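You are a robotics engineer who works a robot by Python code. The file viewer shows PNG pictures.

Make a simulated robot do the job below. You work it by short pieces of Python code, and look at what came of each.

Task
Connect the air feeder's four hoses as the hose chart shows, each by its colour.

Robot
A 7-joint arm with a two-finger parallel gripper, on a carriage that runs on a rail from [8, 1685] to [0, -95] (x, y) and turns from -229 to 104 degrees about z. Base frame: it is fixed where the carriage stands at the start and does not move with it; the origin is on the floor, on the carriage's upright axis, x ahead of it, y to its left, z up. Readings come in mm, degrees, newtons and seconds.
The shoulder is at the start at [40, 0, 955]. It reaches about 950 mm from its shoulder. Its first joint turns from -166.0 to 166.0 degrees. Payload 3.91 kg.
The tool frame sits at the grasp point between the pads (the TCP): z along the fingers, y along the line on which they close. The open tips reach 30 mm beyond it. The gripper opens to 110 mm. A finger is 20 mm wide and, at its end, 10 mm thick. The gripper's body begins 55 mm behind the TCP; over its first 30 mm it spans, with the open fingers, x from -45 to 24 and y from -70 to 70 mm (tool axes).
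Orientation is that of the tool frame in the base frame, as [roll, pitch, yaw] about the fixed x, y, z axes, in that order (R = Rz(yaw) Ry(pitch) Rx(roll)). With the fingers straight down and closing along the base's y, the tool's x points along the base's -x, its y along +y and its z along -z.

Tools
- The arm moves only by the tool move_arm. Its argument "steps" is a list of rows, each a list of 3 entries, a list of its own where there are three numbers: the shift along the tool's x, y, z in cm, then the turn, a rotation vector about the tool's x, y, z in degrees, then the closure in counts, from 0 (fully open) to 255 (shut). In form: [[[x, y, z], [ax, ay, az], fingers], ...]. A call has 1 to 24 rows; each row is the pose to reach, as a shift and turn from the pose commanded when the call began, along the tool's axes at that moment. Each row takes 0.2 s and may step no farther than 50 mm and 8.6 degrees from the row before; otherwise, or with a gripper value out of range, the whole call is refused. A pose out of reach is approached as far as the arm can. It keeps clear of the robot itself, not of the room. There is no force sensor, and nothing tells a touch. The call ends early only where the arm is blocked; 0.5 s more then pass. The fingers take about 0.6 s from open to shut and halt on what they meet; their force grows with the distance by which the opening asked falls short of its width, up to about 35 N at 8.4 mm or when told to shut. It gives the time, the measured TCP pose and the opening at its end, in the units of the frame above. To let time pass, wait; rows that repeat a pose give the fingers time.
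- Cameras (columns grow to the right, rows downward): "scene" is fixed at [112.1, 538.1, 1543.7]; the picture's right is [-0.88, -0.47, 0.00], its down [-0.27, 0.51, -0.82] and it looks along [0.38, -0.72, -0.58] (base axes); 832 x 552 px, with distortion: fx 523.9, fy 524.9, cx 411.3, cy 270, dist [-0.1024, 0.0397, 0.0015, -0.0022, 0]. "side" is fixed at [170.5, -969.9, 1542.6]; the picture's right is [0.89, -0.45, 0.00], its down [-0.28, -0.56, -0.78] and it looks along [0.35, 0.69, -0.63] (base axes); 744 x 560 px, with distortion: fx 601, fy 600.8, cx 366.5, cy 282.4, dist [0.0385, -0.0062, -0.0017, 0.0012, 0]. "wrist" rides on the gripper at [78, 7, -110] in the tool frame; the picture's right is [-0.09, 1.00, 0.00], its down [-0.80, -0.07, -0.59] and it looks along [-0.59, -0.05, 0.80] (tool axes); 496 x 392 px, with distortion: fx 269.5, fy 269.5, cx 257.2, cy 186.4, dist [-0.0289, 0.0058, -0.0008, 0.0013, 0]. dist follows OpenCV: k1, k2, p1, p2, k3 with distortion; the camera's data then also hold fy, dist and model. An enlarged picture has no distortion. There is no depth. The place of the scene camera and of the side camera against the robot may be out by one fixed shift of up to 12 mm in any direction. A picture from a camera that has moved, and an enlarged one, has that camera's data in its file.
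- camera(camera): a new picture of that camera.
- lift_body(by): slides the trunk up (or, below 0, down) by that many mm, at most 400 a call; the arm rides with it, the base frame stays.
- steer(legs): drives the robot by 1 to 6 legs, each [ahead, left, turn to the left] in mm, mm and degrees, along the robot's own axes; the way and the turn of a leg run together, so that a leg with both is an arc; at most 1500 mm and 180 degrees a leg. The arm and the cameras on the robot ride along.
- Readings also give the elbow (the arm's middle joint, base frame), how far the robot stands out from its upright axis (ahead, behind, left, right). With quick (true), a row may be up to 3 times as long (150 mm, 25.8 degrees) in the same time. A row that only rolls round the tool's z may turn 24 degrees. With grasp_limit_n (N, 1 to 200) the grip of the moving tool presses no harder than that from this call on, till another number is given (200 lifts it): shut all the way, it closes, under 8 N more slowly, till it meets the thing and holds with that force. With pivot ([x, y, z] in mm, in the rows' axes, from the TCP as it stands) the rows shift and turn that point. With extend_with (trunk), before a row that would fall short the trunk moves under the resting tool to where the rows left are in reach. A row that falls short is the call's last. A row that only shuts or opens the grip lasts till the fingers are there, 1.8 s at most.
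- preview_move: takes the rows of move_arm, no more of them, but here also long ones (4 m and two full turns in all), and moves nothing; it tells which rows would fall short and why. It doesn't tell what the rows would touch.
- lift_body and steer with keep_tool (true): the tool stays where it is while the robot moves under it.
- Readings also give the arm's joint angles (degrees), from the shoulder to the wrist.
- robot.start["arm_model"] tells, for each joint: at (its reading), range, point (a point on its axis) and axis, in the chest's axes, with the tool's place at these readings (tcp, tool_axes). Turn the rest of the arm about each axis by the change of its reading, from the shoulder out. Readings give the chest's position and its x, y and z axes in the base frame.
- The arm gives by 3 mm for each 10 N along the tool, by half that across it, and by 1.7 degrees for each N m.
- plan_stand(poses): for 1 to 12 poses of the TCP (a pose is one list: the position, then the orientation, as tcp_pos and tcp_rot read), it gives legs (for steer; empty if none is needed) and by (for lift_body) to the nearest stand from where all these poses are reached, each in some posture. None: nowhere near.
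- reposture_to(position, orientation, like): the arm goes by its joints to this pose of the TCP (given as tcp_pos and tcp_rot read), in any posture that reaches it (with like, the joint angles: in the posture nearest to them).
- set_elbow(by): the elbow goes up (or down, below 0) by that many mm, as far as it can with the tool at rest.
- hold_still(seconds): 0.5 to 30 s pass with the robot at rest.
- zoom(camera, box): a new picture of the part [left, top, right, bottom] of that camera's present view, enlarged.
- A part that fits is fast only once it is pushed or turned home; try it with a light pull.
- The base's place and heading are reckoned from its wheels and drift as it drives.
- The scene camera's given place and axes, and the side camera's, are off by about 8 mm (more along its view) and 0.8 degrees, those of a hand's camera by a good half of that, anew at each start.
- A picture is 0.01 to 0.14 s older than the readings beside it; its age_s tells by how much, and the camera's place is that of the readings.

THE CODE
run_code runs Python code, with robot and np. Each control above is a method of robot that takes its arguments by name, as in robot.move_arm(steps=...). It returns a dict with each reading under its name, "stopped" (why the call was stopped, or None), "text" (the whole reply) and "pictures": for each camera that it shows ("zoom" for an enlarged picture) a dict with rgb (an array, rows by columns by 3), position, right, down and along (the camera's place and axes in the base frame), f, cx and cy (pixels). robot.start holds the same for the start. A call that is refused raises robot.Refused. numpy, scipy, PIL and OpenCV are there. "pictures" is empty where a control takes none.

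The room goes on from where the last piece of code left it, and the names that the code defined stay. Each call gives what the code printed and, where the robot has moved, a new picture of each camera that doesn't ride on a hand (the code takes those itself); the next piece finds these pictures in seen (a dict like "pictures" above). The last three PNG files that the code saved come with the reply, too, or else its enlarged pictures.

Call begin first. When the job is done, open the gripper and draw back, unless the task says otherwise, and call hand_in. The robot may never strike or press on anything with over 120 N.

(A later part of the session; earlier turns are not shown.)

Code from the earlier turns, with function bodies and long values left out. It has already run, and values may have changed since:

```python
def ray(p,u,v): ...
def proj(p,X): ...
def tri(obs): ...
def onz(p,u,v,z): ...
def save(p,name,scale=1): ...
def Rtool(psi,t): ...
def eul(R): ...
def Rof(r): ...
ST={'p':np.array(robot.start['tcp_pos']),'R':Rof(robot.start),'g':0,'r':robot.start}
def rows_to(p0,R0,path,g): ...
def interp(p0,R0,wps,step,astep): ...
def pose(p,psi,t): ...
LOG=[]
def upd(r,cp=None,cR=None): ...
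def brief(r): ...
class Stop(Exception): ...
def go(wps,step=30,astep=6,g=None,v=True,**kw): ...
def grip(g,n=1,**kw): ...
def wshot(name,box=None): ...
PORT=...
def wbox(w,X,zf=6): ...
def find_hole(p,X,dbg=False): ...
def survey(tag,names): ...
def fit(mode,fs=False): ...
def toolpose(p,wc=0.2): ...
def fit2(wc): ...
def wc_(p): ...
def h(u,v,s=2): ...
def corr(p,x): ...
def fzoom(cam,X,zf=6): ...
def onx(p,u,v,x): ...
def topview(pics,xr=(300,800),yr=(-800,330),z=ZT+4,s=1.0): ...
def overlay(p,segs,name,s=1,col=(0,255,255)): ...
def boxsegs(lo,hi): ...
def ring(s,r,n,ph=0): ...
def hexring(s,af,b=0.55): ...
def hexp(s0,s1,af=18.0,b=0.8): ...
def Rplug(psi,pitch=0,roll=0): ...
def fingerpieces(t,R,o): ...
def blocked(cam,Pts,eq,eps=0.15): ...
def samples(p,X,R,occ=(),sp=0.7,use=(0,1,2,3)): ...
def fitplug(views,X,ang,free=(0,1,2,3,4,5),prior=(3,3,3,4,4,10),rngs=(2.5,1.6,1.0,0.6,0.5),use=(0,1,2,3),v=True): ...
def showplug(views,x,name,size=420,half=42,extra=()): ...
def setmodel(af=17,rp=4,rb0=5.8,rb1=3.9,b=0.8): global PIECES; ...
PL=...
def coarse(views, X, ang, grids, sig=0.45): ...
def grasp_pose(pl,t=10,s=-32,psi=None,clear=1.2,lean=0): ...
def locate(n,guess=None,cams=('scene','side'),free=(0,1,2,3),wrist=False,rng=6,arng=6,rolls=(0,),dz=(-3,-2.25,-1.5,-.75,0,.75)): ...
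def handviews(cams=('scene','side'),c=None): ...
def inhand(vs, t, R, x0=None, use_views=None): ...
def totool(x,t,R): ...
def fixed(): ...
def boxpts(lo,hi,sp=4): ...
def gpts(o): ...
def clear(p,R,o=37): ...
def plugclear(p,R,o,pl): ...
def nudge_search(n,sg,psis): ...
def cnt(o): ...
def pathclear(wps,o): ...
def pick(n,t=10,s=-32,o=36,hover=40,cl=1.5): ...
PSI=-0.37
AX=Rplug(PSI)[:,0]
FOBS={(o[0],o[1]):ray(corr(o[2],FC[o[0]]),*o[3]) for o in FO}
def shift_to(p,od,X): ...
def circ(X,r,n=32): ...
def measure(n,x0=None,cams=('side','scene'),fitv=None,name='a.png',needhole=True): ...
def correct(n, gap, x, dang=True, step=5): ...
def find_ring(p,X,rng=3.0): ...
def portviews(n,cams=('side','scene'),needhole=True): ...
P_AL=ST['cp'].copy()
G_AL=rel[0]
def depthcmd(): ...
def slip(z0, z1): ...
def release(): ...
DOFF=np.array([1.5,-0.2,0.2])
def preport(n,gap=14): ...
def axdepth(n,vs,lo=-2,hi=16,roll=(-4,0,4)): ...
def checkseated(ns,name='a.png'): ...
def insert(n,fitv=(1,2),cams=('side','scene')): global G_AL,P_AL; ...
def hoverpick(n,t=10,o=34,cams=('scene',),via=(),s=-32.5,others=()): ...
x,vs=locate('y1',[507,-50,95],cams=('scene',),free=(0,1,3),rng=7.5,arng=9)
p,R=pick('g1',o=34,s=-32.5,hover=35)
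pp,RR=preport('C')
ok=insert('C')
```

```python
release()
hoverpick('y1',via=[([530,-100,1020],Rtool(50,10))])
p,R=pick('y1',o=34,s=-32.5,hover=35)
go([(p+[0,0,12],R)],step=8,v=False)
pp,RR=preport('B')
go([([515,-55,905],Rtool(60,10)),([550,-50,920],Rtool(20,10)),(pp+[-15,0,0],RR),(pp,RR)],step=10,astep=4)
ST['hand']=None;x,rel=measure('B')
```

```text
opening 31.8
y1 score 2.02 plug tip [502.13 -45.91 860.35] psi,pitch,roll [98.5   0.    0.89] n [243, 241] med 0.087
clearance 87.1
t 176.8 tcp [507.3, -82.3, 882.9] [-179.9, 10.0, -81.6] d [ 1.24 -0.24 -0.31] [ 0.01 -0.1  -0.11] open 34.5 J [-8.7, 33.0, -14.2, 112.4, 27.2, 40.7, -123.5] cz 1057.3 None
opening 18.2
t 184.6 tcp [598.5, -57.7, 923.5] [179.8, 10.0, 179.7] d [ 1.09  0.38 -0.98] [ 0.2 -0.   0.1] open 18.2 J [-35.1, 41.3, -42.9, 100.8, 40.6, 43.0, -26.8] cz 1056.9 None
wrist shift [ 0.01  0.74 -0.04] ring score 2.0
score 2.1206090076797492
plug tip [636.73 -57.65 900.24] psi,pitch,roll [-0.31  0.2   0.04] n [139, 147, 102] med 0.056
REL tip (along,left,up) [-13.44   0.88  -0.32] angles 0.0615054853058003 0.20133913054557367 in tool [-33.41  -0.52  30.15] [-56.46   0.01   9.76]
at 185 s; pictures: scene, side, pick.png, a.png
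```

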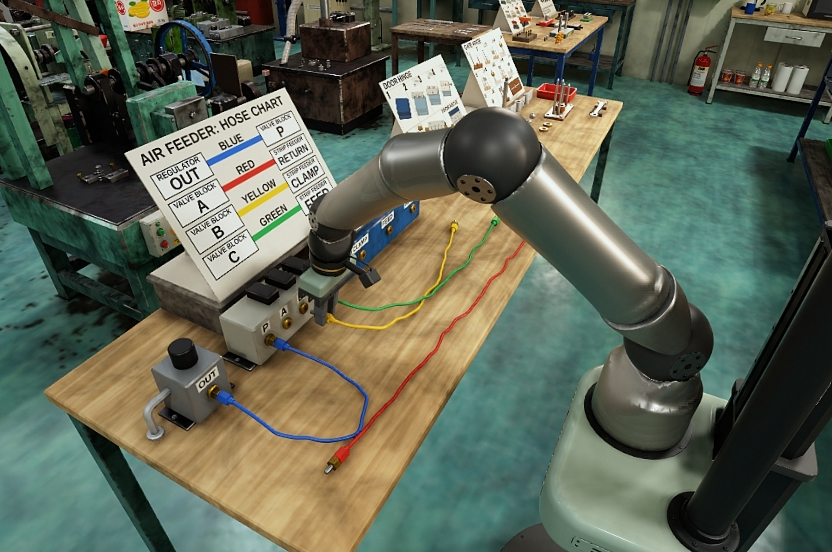

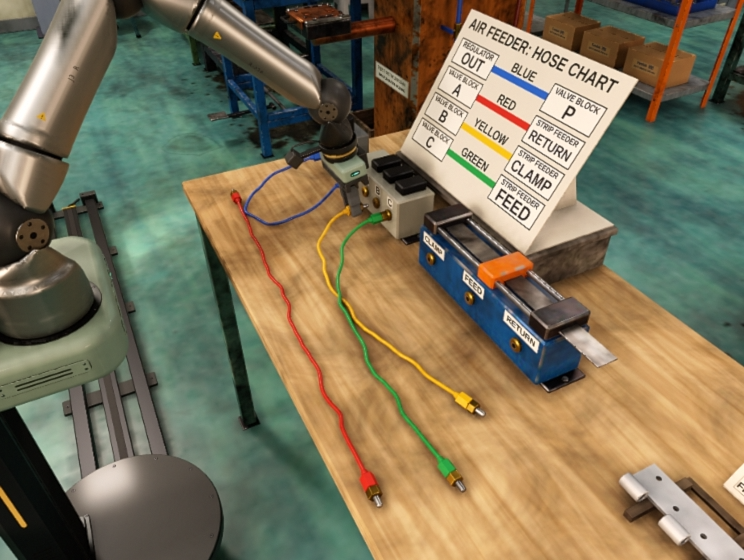

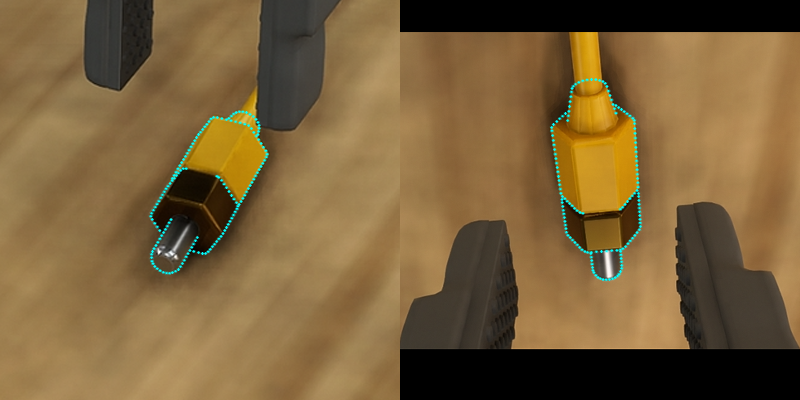

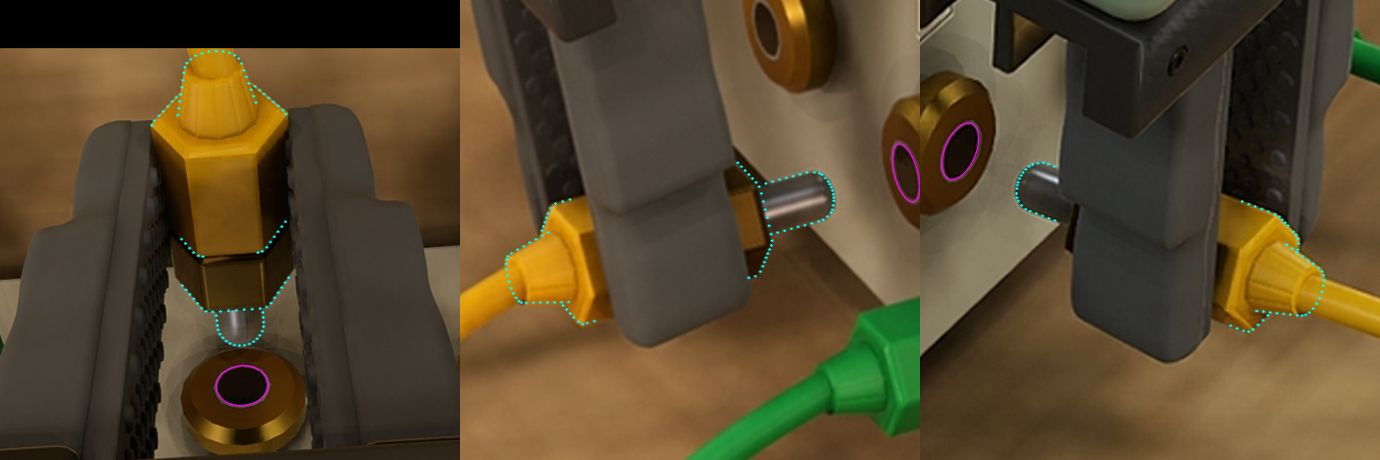

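```python
ok=insert('B');print(ok)
if ok:
    release()
    go([([470,-200,1080],Rtool(0,10))],step=40)
    print(ST['r']['elbow'])
    save(topview(fixed()),'top.png')
```

```text
move [ 4.43 -0.91  0.32] clear 33.2
t 185.2 tcp [602.8, -58.4, 924.6] [179.8, 10.0, 179.7] d [ 0.96  0.59 -0.2 ] [ 0.2 -0.   0.1] open 18.2 J [-34.6, 41.7, -42.8, 99.9, 40.6, 43.4, -26.7] cz 1056.9 None
wrist shift [-0.23  0.87 -0.32] ring score 1.84
plug tip [640.69 -58.46 900.15] psi,pitch,roll [-0.23  0.2   0.09] n [139, 147, 103] med 0.122
REL tip (along,left,up) [-9.48  0.09 -0.4 ] angles 0.1374048570822097 0.1971276127430496 in tool [-33.54  -0.49  30.64] [-56.46   0.09   9.76]
cmd 5.0 depth 3.53 score 2.15 tcp-cmd [ 1.08  0.67 -1.1 ] slip 0 0 1.0
cmd 12.0 depth 7.95 score 2.16 tcp-cmd [-2.12  1.02 -1.2 ] slip 0 0 0.99
cmd 20.0 depth 14.2 score 2.04 tcp-cmd [-4.32  1.67 -0.2 ] slip 0 0 0.99
cmd 11.0 depth 14.28 score 2.1 tcp-cmd [ 4.38  1.91 -0.5 ] slip 0 0 0.99
True
opening 32.3
t 196.1 tcp [472.3, -198.9, 1078.2] [180.0, 10.0, 179.9] d [ 2.3  1.1 -1.8] [ 0.   0.  -0.1] open 32.3 J [-41.2, 12.7, -62.7, 113.7, 18.6, 52.2, -30.3] cz 1055.5 None
[137.0, -55.2, 1419.8]
at 196 s; pictures: scene, side, a.png, b.png, top.png
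```

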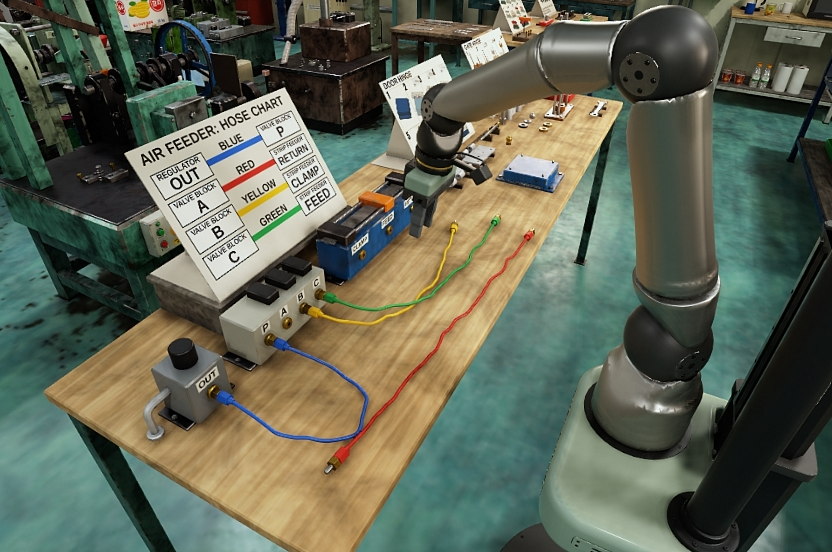

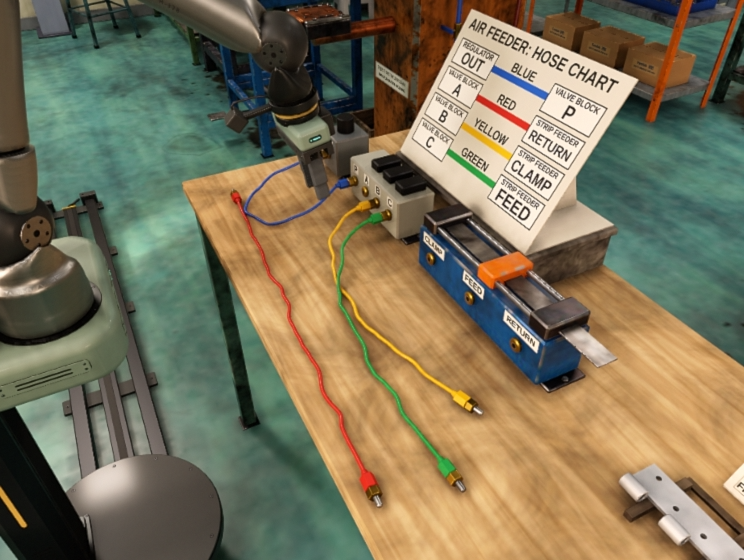

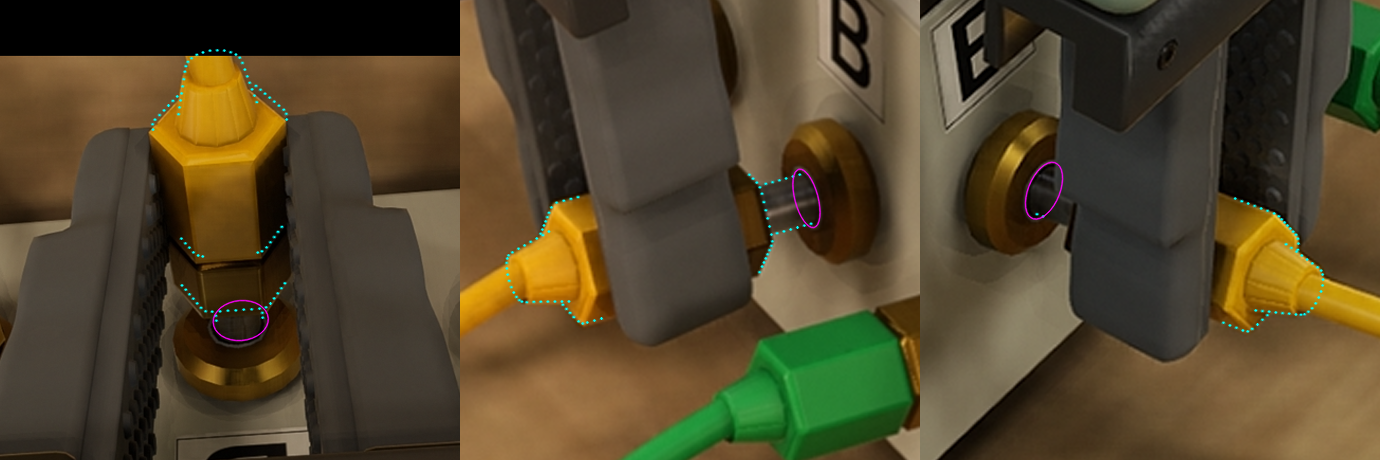

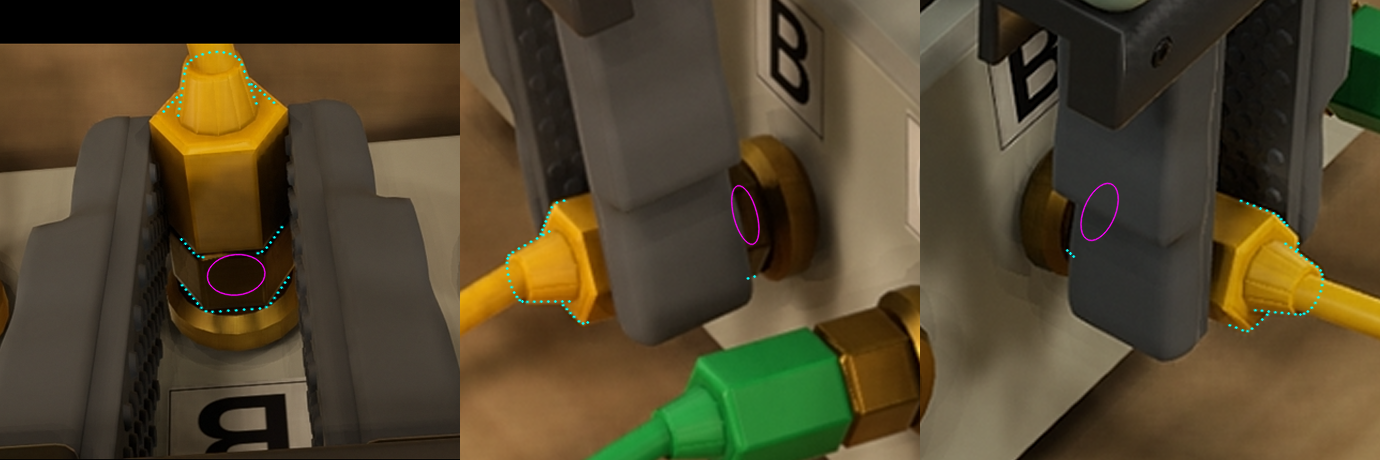

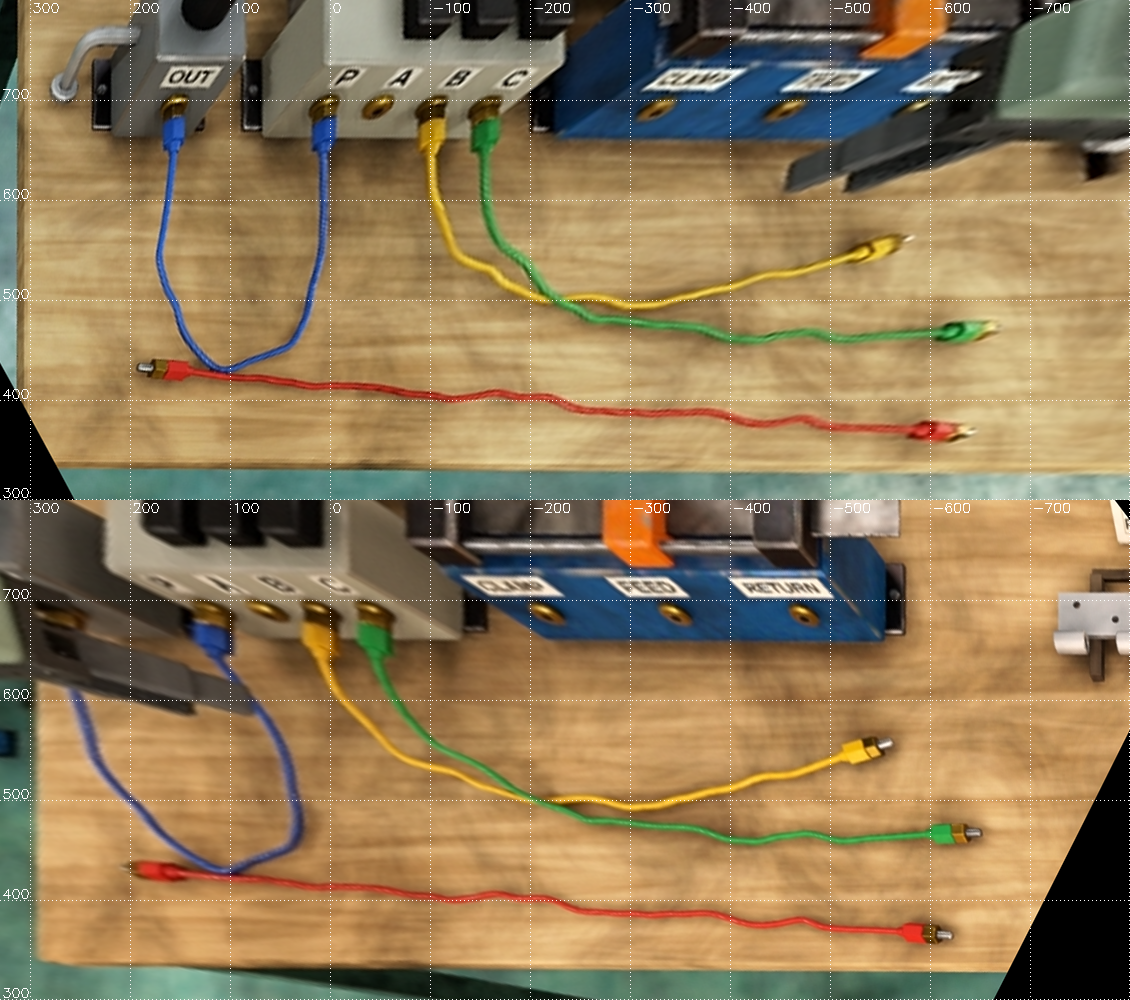

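```python
r=robot.set_elbow(by=40);upd(r,ST['cp'],ST['cR']);brief(r);print(r['elbow'])
x,vs=locate('y2',[552,-566,-77],rolls=(-15,0,15,30),free=(0,1,2,3,5),rng=9,arng=9,dz=(0,))
x,vs=locate('g2',[464,-656,-88],rolls=(-15,0,15,30),free=(0,1,2,3,5),rng=9,arng=9,dz=(0,))
DOFF=np.array([1.3,0.2,-0.2])
hoverpick('y2',via=[([500,-400,1040],Rtool(-45,10))],cams=('side',))
p,R=pick('y2',o=34,s=-32.5,hover=35)
go([(p+[0,0,20],R)],step=8,v=False)
pp,RR=preport('CLAMP')
go([([575,-470,925],Rtool(-50,10)),([590,-380,930],Rtool(-25,10)),(pp+[-5,-25,3],Rtool(-5,10)),(pp,RR)],step=12,astep=4)
ST['hand']=None;x,rel=measure('CLAMP')
```

```text
t 197.1 tcp [472.3, -199.3, 1078.5] [-179.9, 10.0, 179.9] d [ 2.3  0.7 -1.5] [-0.1   0.   -0.12] open 32.3 J [-22.0, 8.4, -39.9, 113.6, 10.4, 50.8, -23.0] cz 1055.5 None
[126.3, -85.3, 1427.5]
y2 score 2.0 plug tip [ 556.29 -566.03  860.17] psi,pitch,roll [-73.97   0.     2.93] n [233, 244] med 0.102
g2 score 1.84 plug tip [ 465.76 -654.35  860.68] psi,pitch,roll [-88.38   0.    -2.26] n [221, 235] med 0.071
y2 score 1.51 plug tip [ 555.59 -565.35  860.98] psi,pitch,roll [-73.75   0.     2.  ] n [199, 238] med 0.127
clearance 55.3
t 202.7 tcp [544.8, -530.0, 883.5] [180.0, 9.9, 105.8] d [ 0.8   0.27 -0.11] [ 0.1   0.03 -0.45] open 34.3 J [15.5, 59.5, -43.0, 73.3, 39.0, 53.0, 12.4] cz 1055.9 None
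opening 18.2
t 210.2 tcp [597.8, -266.2, 924.9] [-179.9, 10.2, 179.4] d [ 1.57  2.11 -0.01] [-0.1  -0.2  -0.25] open 18.2 J [1.7, 38.6, -23.1, 95.2, 26.6, 41.6, -37.3] cz 1055.0 None
wrist shift [-0.07  0.36 -0.11] ring score 2.0
score 2.174275210917667
plug tip [ 636.19 -268.1   901.28] psi,pitch,roll [-1.07  0.14 -0.86] n [132, 136, 131] med 0.07
REL tip (along,left,up) [-12.6    0.26   0.7 ] angles -0.7043493933766224 0.14061386156845465 in tool [-34.22  -0.89  30.37] [-56.44  -0.59   9.9 ]
at 210 s; pictures: scene, side, pick.png, a.png
```

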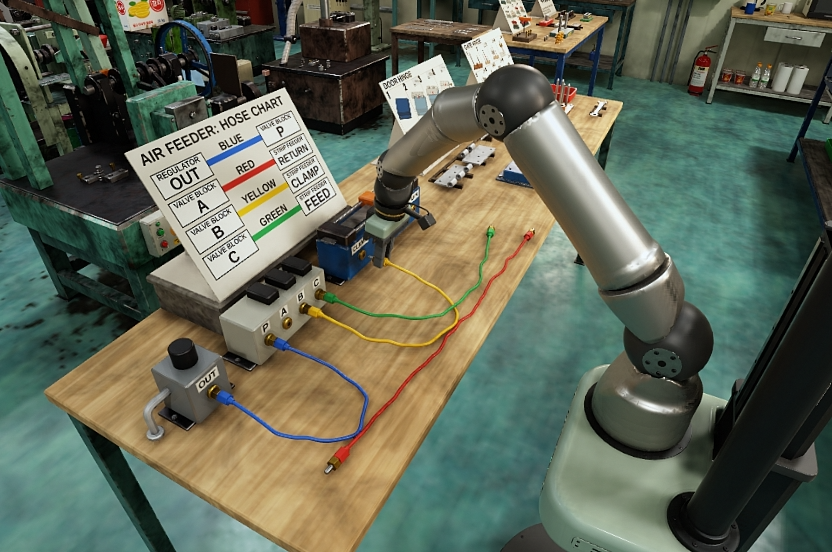

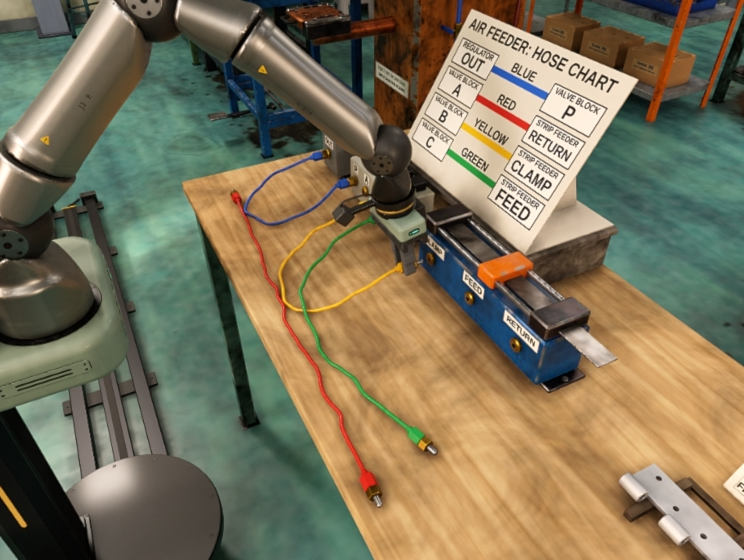

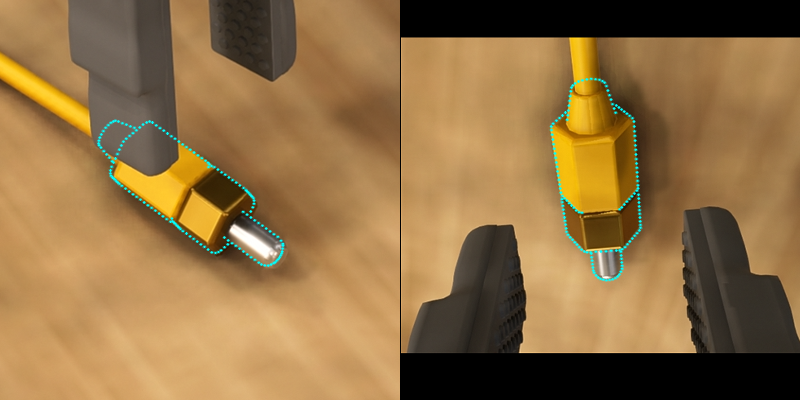

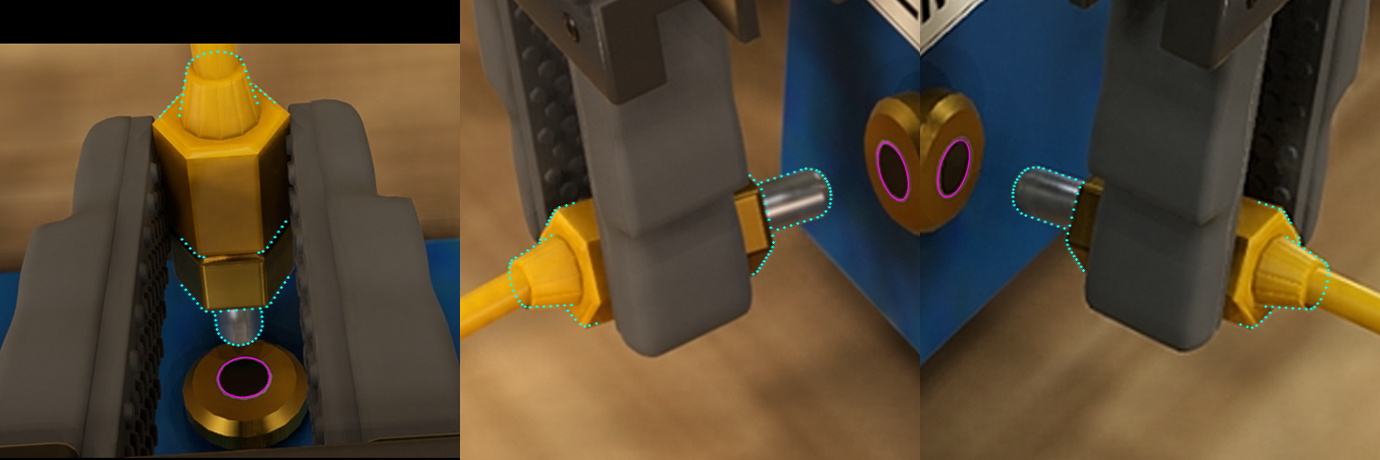

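```python
print(clear(ST['cp']+AX*30,ST['cR'],34))
ok=insert('CLAMP');print(ok)
if ok:
    release()
    go([([470,-250,1080],Rtool(0,10))],step=40)
    save(topview(fixed()),'top.png')
```

```text
(np.float64(9.1), np.float64(42.8))
move [ 3.6  -0.28 -0.7 ] clear 33.8
t 210.7 tcp [600.4, -267.3, 924.1] [-180.0, 10.1, 179.4] d [ 0.57  1.28 -0.11] [-0.   -0.1  -0.23] open 18.2 J [1.7, 39.1, -23.1, 94.3, 26.5, 42.1, -37.1] cz 1055.0 None
wrist shift [0.38 0.03 0.44] ring score 1.66
plug tip [ 639.83 -268.68  900.95] psi,pitch,roll [-1.06  0.14 -0.88] n [132, 136, 131] med 0.065
REL tip (along,left,up) [-8.96 -0.3   0.36] angles -0.68590496578073 0.13816311746567583 in tool [-34.22  -0.86  30.27] [-56.44  -0.59   9.86]
cmd 5.0 depth 3.49 score 2.07 tcp-cmd [0.31 0.98 0.55] slip 0 0 1.0
cmd 12.0 depth 8.35 score 2.13 tcp-cmd [-0.69  0.42  1.25] slip -1 0 1.0
cmd 20.0 depth 14.31 score 2.05 tcp-cmd [-3.09  0.67  0.95] slip -1 -1 0.99
cmd 11.0 depth 14.44 score 2.17 tcp-cmd [4.31 1.31 0.15] slip -1 -1 1.0
True
opening 32.4
t 222.2 tcp [470.3, -249.1, 1077.6] [-179.8, 10.1, 179.8] d [ 0.3  0.9 -2.4] [-0.2  -0.1  -0.23] open 32.4 J [-6.9, 9.7, -31.2, 111.2, 11.2, 51.7, -29.7] cz 1054.0 None
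at 222 s; pictures: scene, side, a.png, b.png, top.png
```

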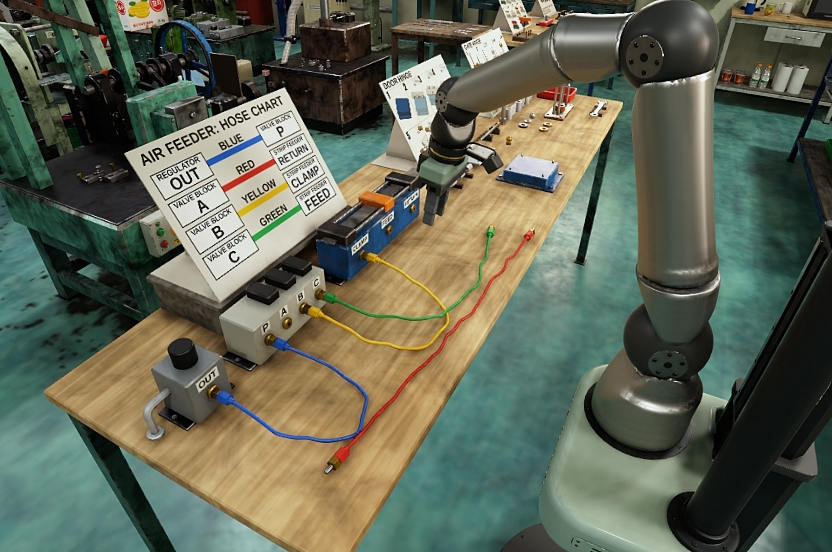

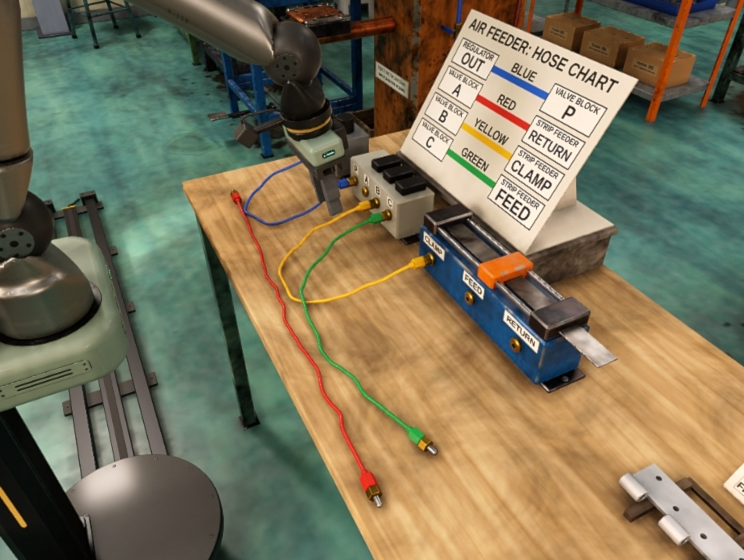

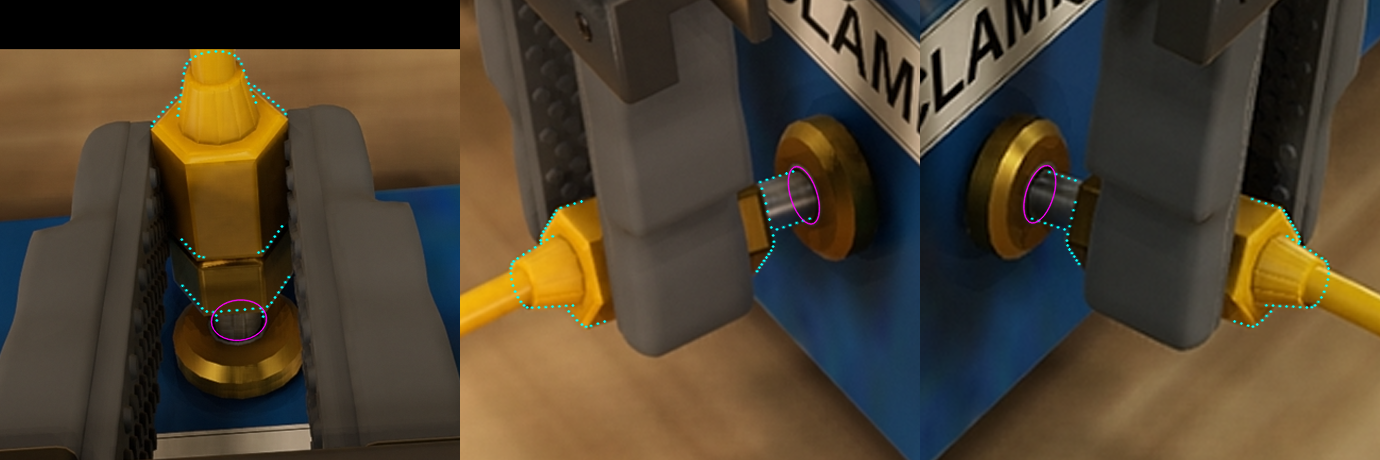

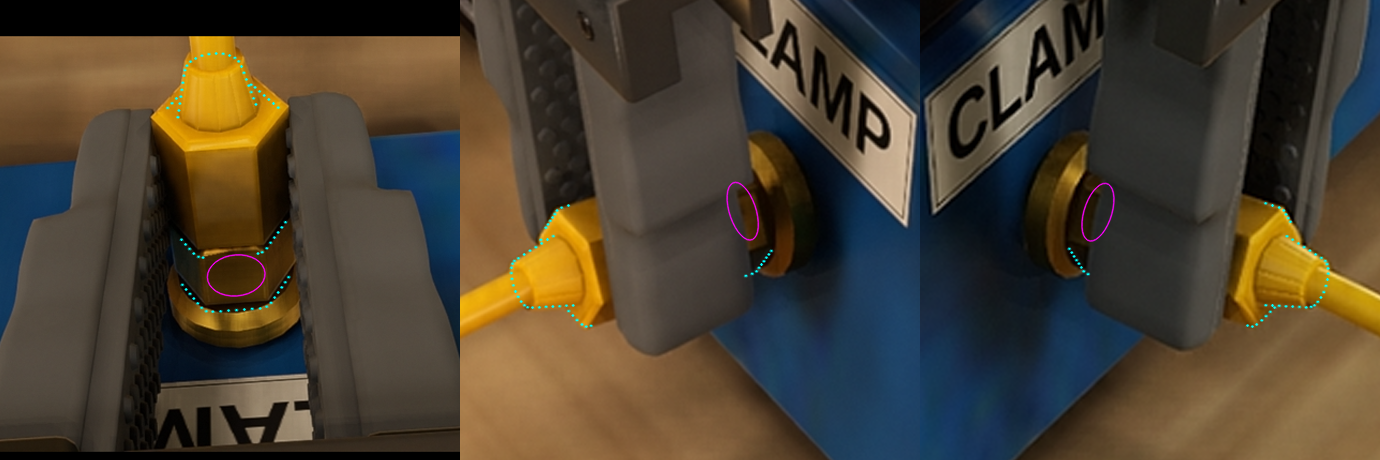

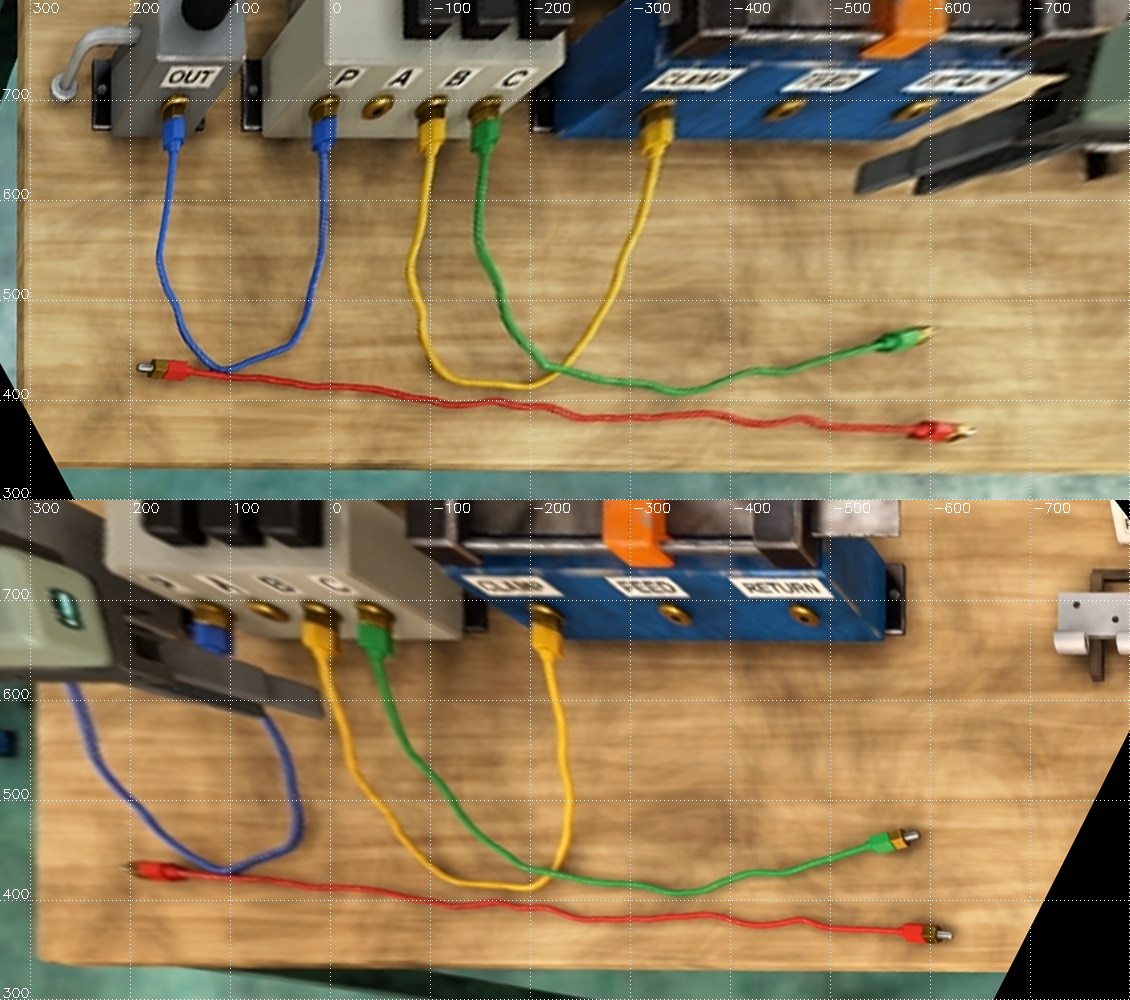

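```python
x,vs=locate('g2',[463,-592,-76],rolls=(-15,0,15,30),free=(0,1,2,3,5),rng=9,arng=9,dz=(0,.75))
hoverpick('g2',via=[([460,-430,1040],Rtool(-45,10))],cams=('scene',))
p,R=pick('g2',o=34,s=-32.5,hover=35)
go([(p+[0,0,20],R)],step=8,v=False)
pp,RR=preport('FEED')
go([([510,-520,920],Rtool(-50,10)),([565,-455,928],Rtool(-22,10)),(pp+[-5,-15,2],Rtool(-5,10)),(pp,RR)],step=12,astep=4)
ST['hand']=None;x,rel=measure('FEED')
```

```text
g2 score 1.98 plug tip [ 464.05 -592.81  860.62] psi,pitch,roll [-76.66   0.    -0.37] n [234, 242] med 0.09
g2 score 1.82 plug tip [ 464.21 -591.59  860.94] psi,pitch,roll [-76.45   0.    -0.12] n [233, 238] med 0.155
clearance 144.0
t 227.7 tcp [455.2, -556.4, 884.2] [-179.8, 9.8, 103.3] d [ 0.9  -0.34  0.59] [ 0.15  0.24 -0.28] open 34.6 J [20.9, 52.5, -40.2, 86.0, 37.0, 46.0, 5.4] cz 1054.2 None
opening 18.4
t 234.0 tcp [595.1, -388.4, 924.6] [-179.9, 9.9, 179.7] d [-0.3  -0.04 -0.56] [-0.1   0.1   0.05] open 18.4 J [16.3, 44.4, -20.2, 83.2, 25.7, 48.2, -46.1] cz 1053.1 None
wrist shift [-0.03 -0.04 -0.03] ring score 2.0
score 2.114547397503149
plug tip [ 633.18 -389.33  900.63] psi,pitch,roll [-0.34 -0.08 -0.01] n [141, 118, 138] med 0.095
REL tip (along,left,up) [-14.77  -0.94  -0.21] angles 0.025342182644357003 -0.08171997087280936 in tool [-32.52  -0.63  30.49] [-56.42   0.03  10.  ]
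at 234 s; pictures: scene, side, pick.png, a.png
```

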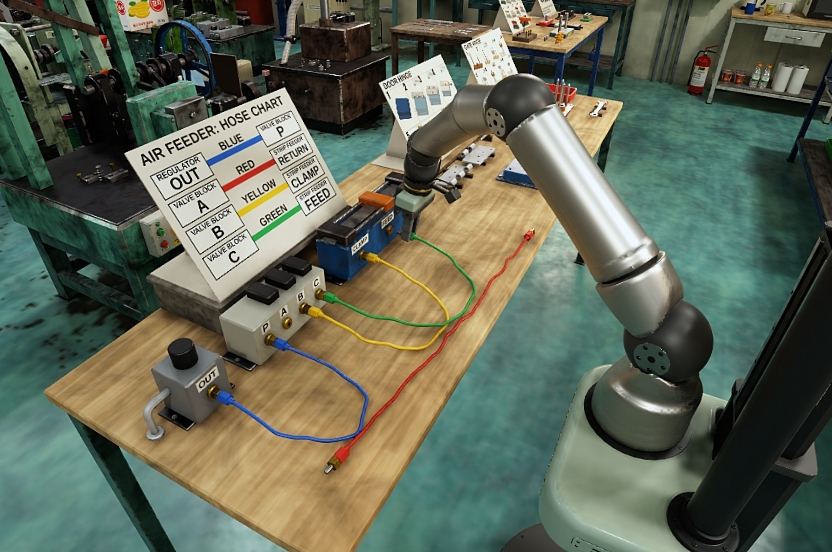

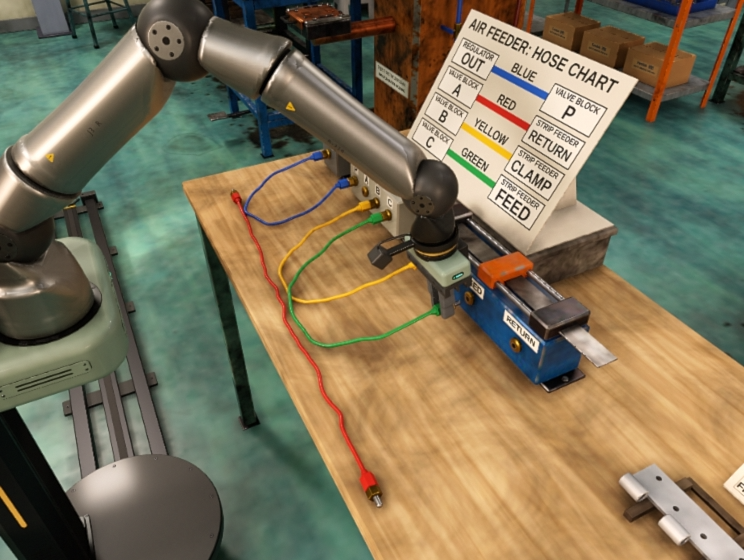

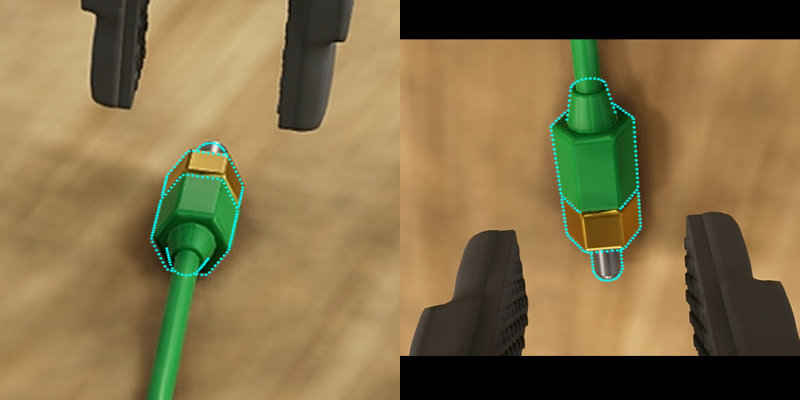

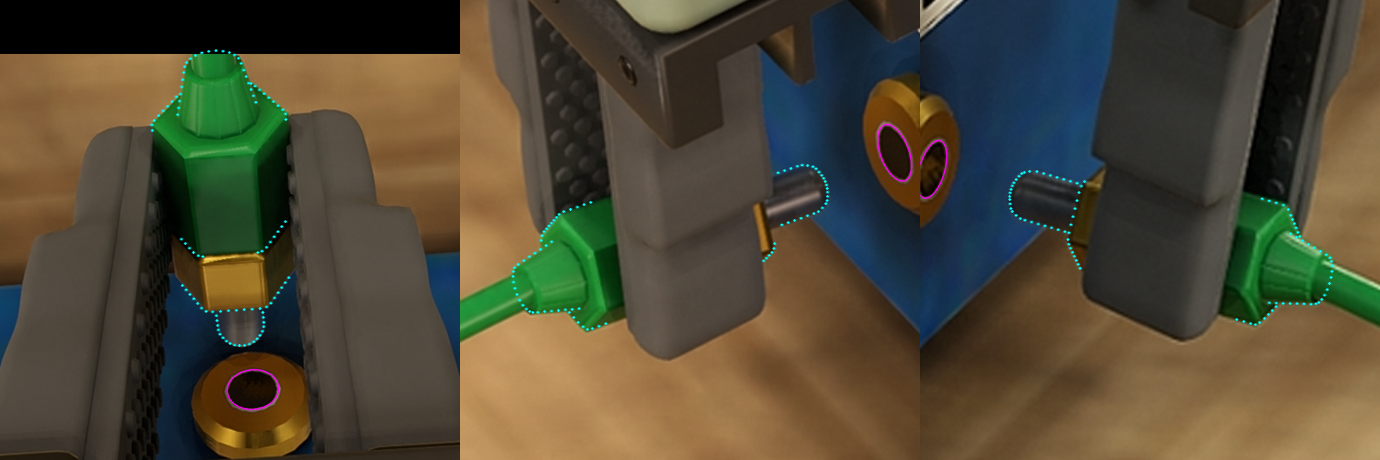

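```python
print(clear(ST['cp']+AX*30+DOFF,ST['cR'],34))
ok=insert('FEED');print(ok)
if ok:
    release()
    go([([470,-250,1080],Rtool(0,10))],step=40)
    save(topview(fixed()),'top.png')
```

```text
(np.float64(8.2), np.float64(42.9))
move [5.77 0.9  0.21] clear 31.7
t 234.9 tcp [602.3, -386.9, 924.5] [180.0, 9.9, 179.6] d [ 1.12  0.55 -0.87] [ 0.    0.1  -0.03] open 18.4 J [16.1, 45.1, -20.3, 81.9, 25.7, 48.8, -45.4] cz 1053.1 None
wrist shift [-0.29  0.07 -0.34] ring score 1.94
plug tip [ 638.47 -388.33  900.94] psi,pitch,roll [-0.27 -0.18 -0.23] n [139, 112, 135] med 0.123
REL tip (along,left,up) [-9.49  0.09  0.1 ] angles 0.0951882920434825 -0.18341344645911645 in tool [-32.11  -0.62  29.67] [-56.41   0.11  10.08]
cmd 5.0 depth 3.74 score 2.11 tcp-cmd [-0.36 -0.46 -0.26] slip 0 0 0.99
cmd 12.0 depth 8.91 score 2.15 tcp-cmd [-1.26  0.09  0.34] slip 0 0 0.97
cmd 20.0 depth 14.3 score 2.02 tcp-cmd [-4.86 -0.66  0.24] slip 0 0 0.95
cmd 11.0 depth 14.43 score 2.2 tcp-cmd [ 4.54 -0.22 -0.86] slip 0 0 0.95
True
opening 32.2
t 245.8 tcp [469.5, -249.2, 1078.0] [-179.9, 10.3, 179.9] d [-0.5  0.8 -2. ] [-0.1  -0.3  -0.12] open 32.2 J [-2.1, 9.0, -26.0, 111.7, 10.1, 50.9, -29.1] cz 1055.1 None
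at 246 s; pictures: scene, side, a.png, b.png, top.png
```

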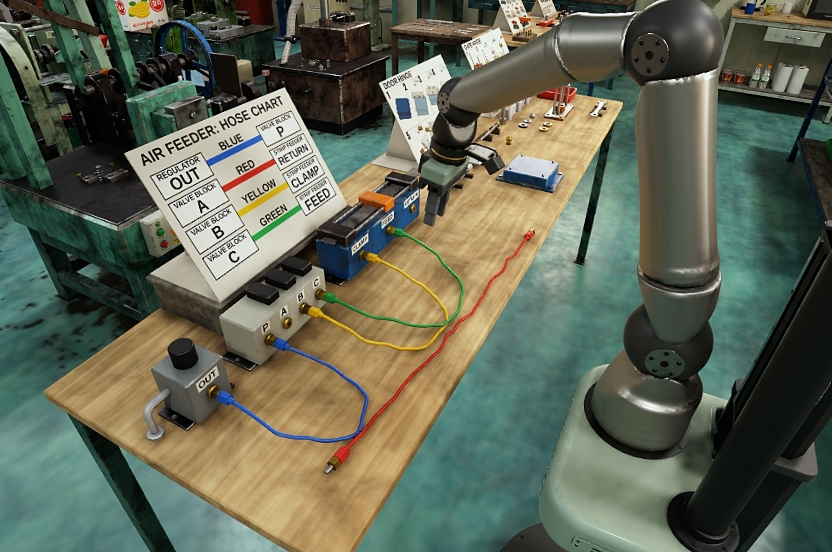

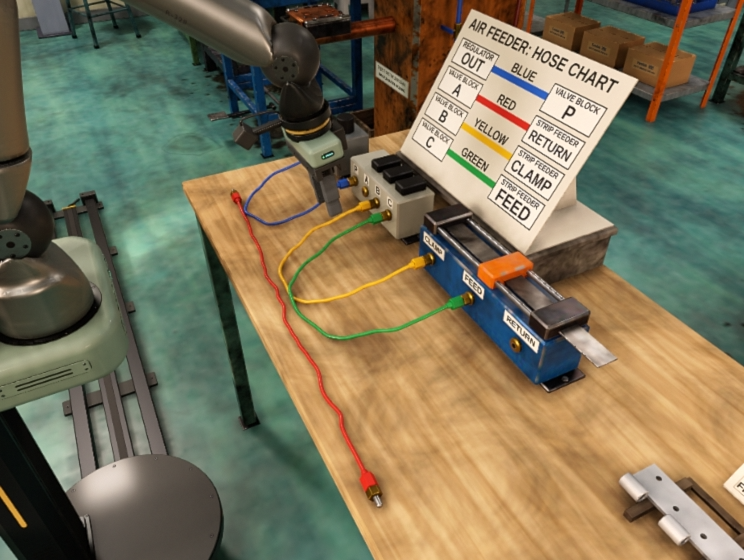

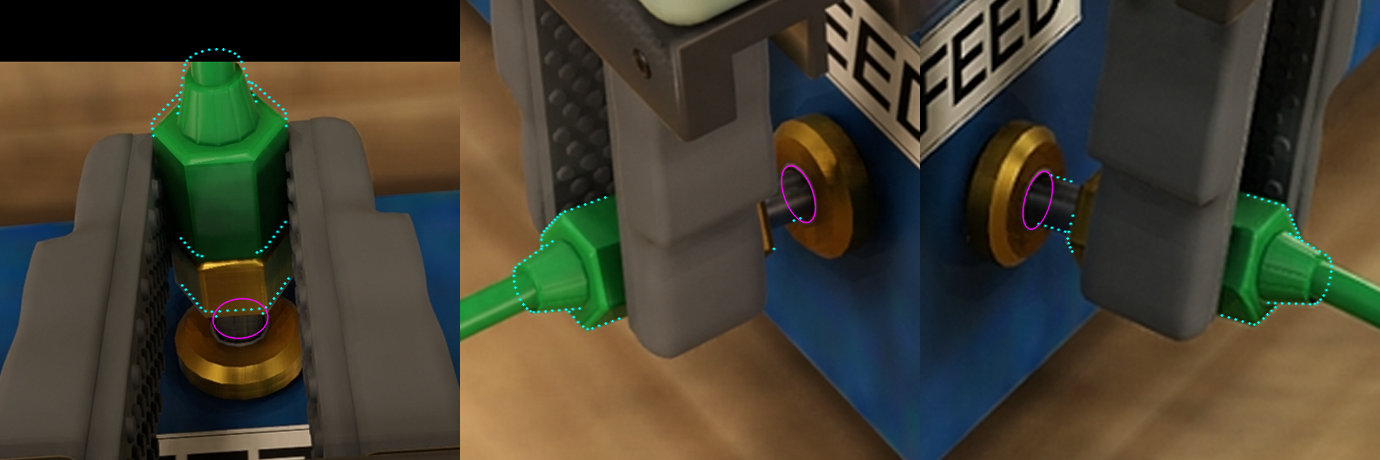

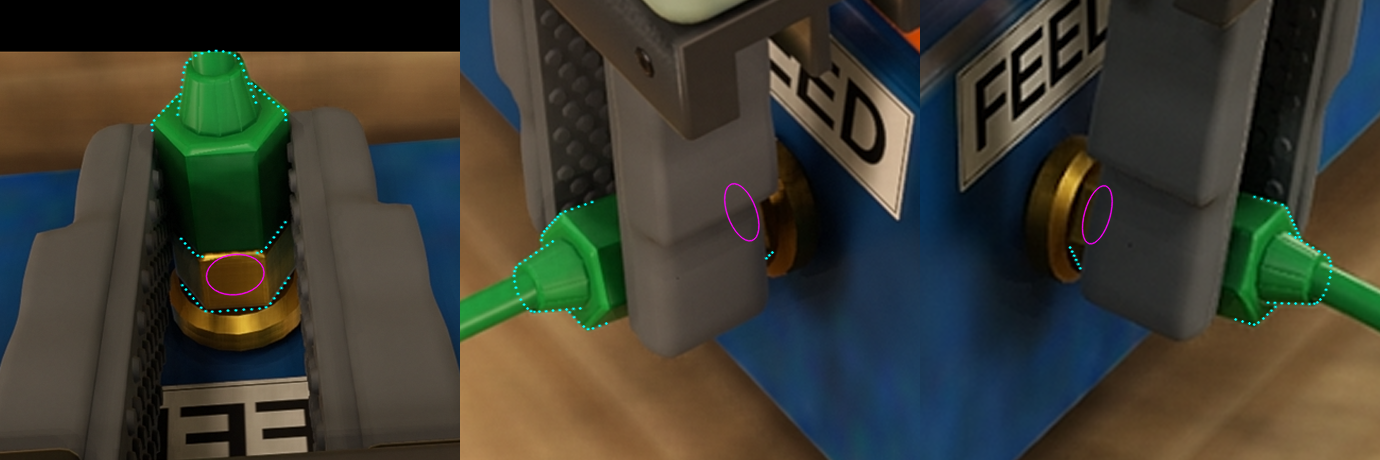

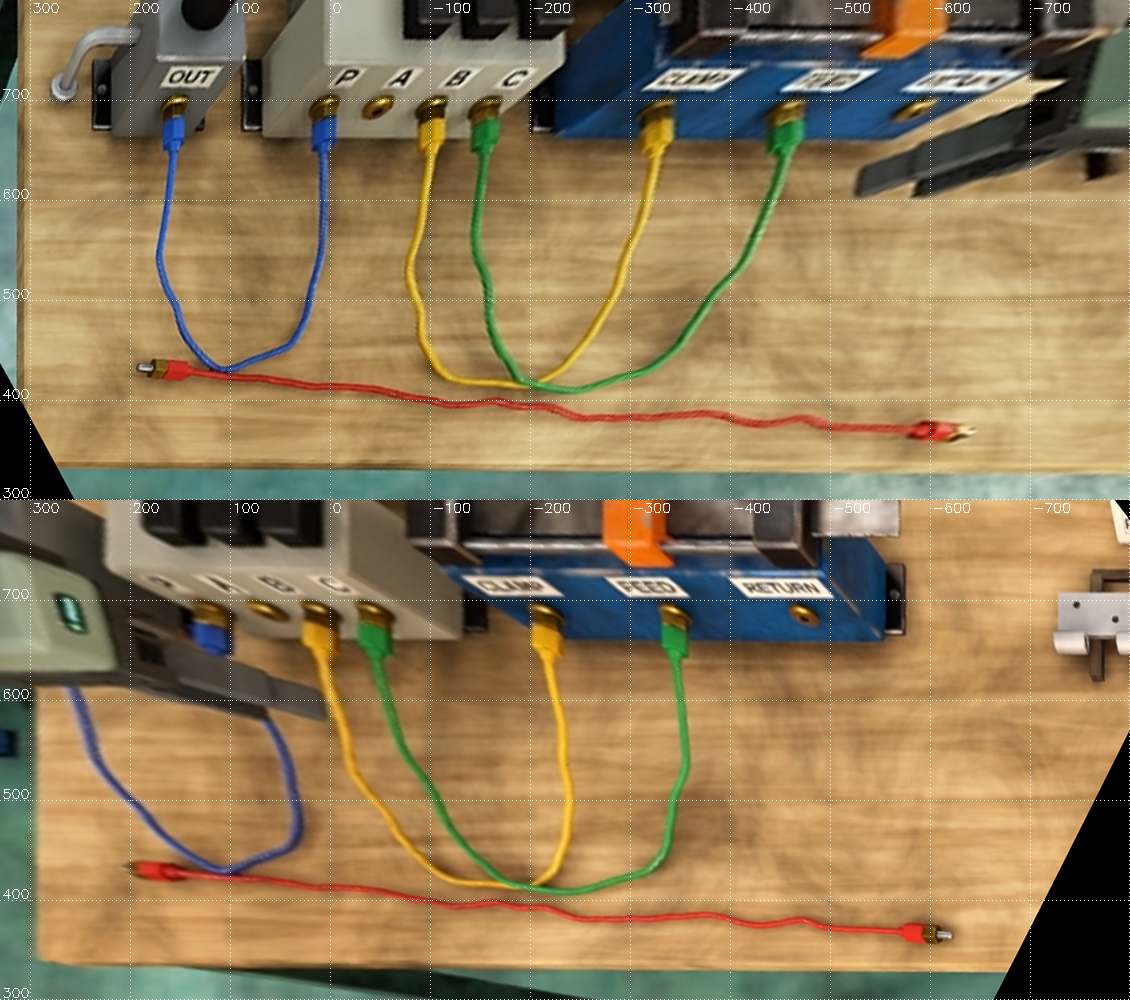

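```python
x,vs=locate('r1',[430.7,195,85.2],cams=('scene','side'),rng=4.5,arng=3,dz=(0,))
hoverpick('r1',via=[([450,0,1060],Rtool(45,10))],cams=('scene',),o=31)
save(wshot('tmp'),'w.png',2)
```

```text
r1 score 2.16 plug tip [430.86 195.12 859.12] psi,pitch,roll [85.1  0.   0. ] n [246, 235] med 0.064
r1 score 1.43 plug tip [428.72 196.26 860.84] psi,pitch,roll [85.59  0.   -7.17] n [183, 242] med 0.144
at 250 s; pictures: scene, side, pick.png, w.png
```

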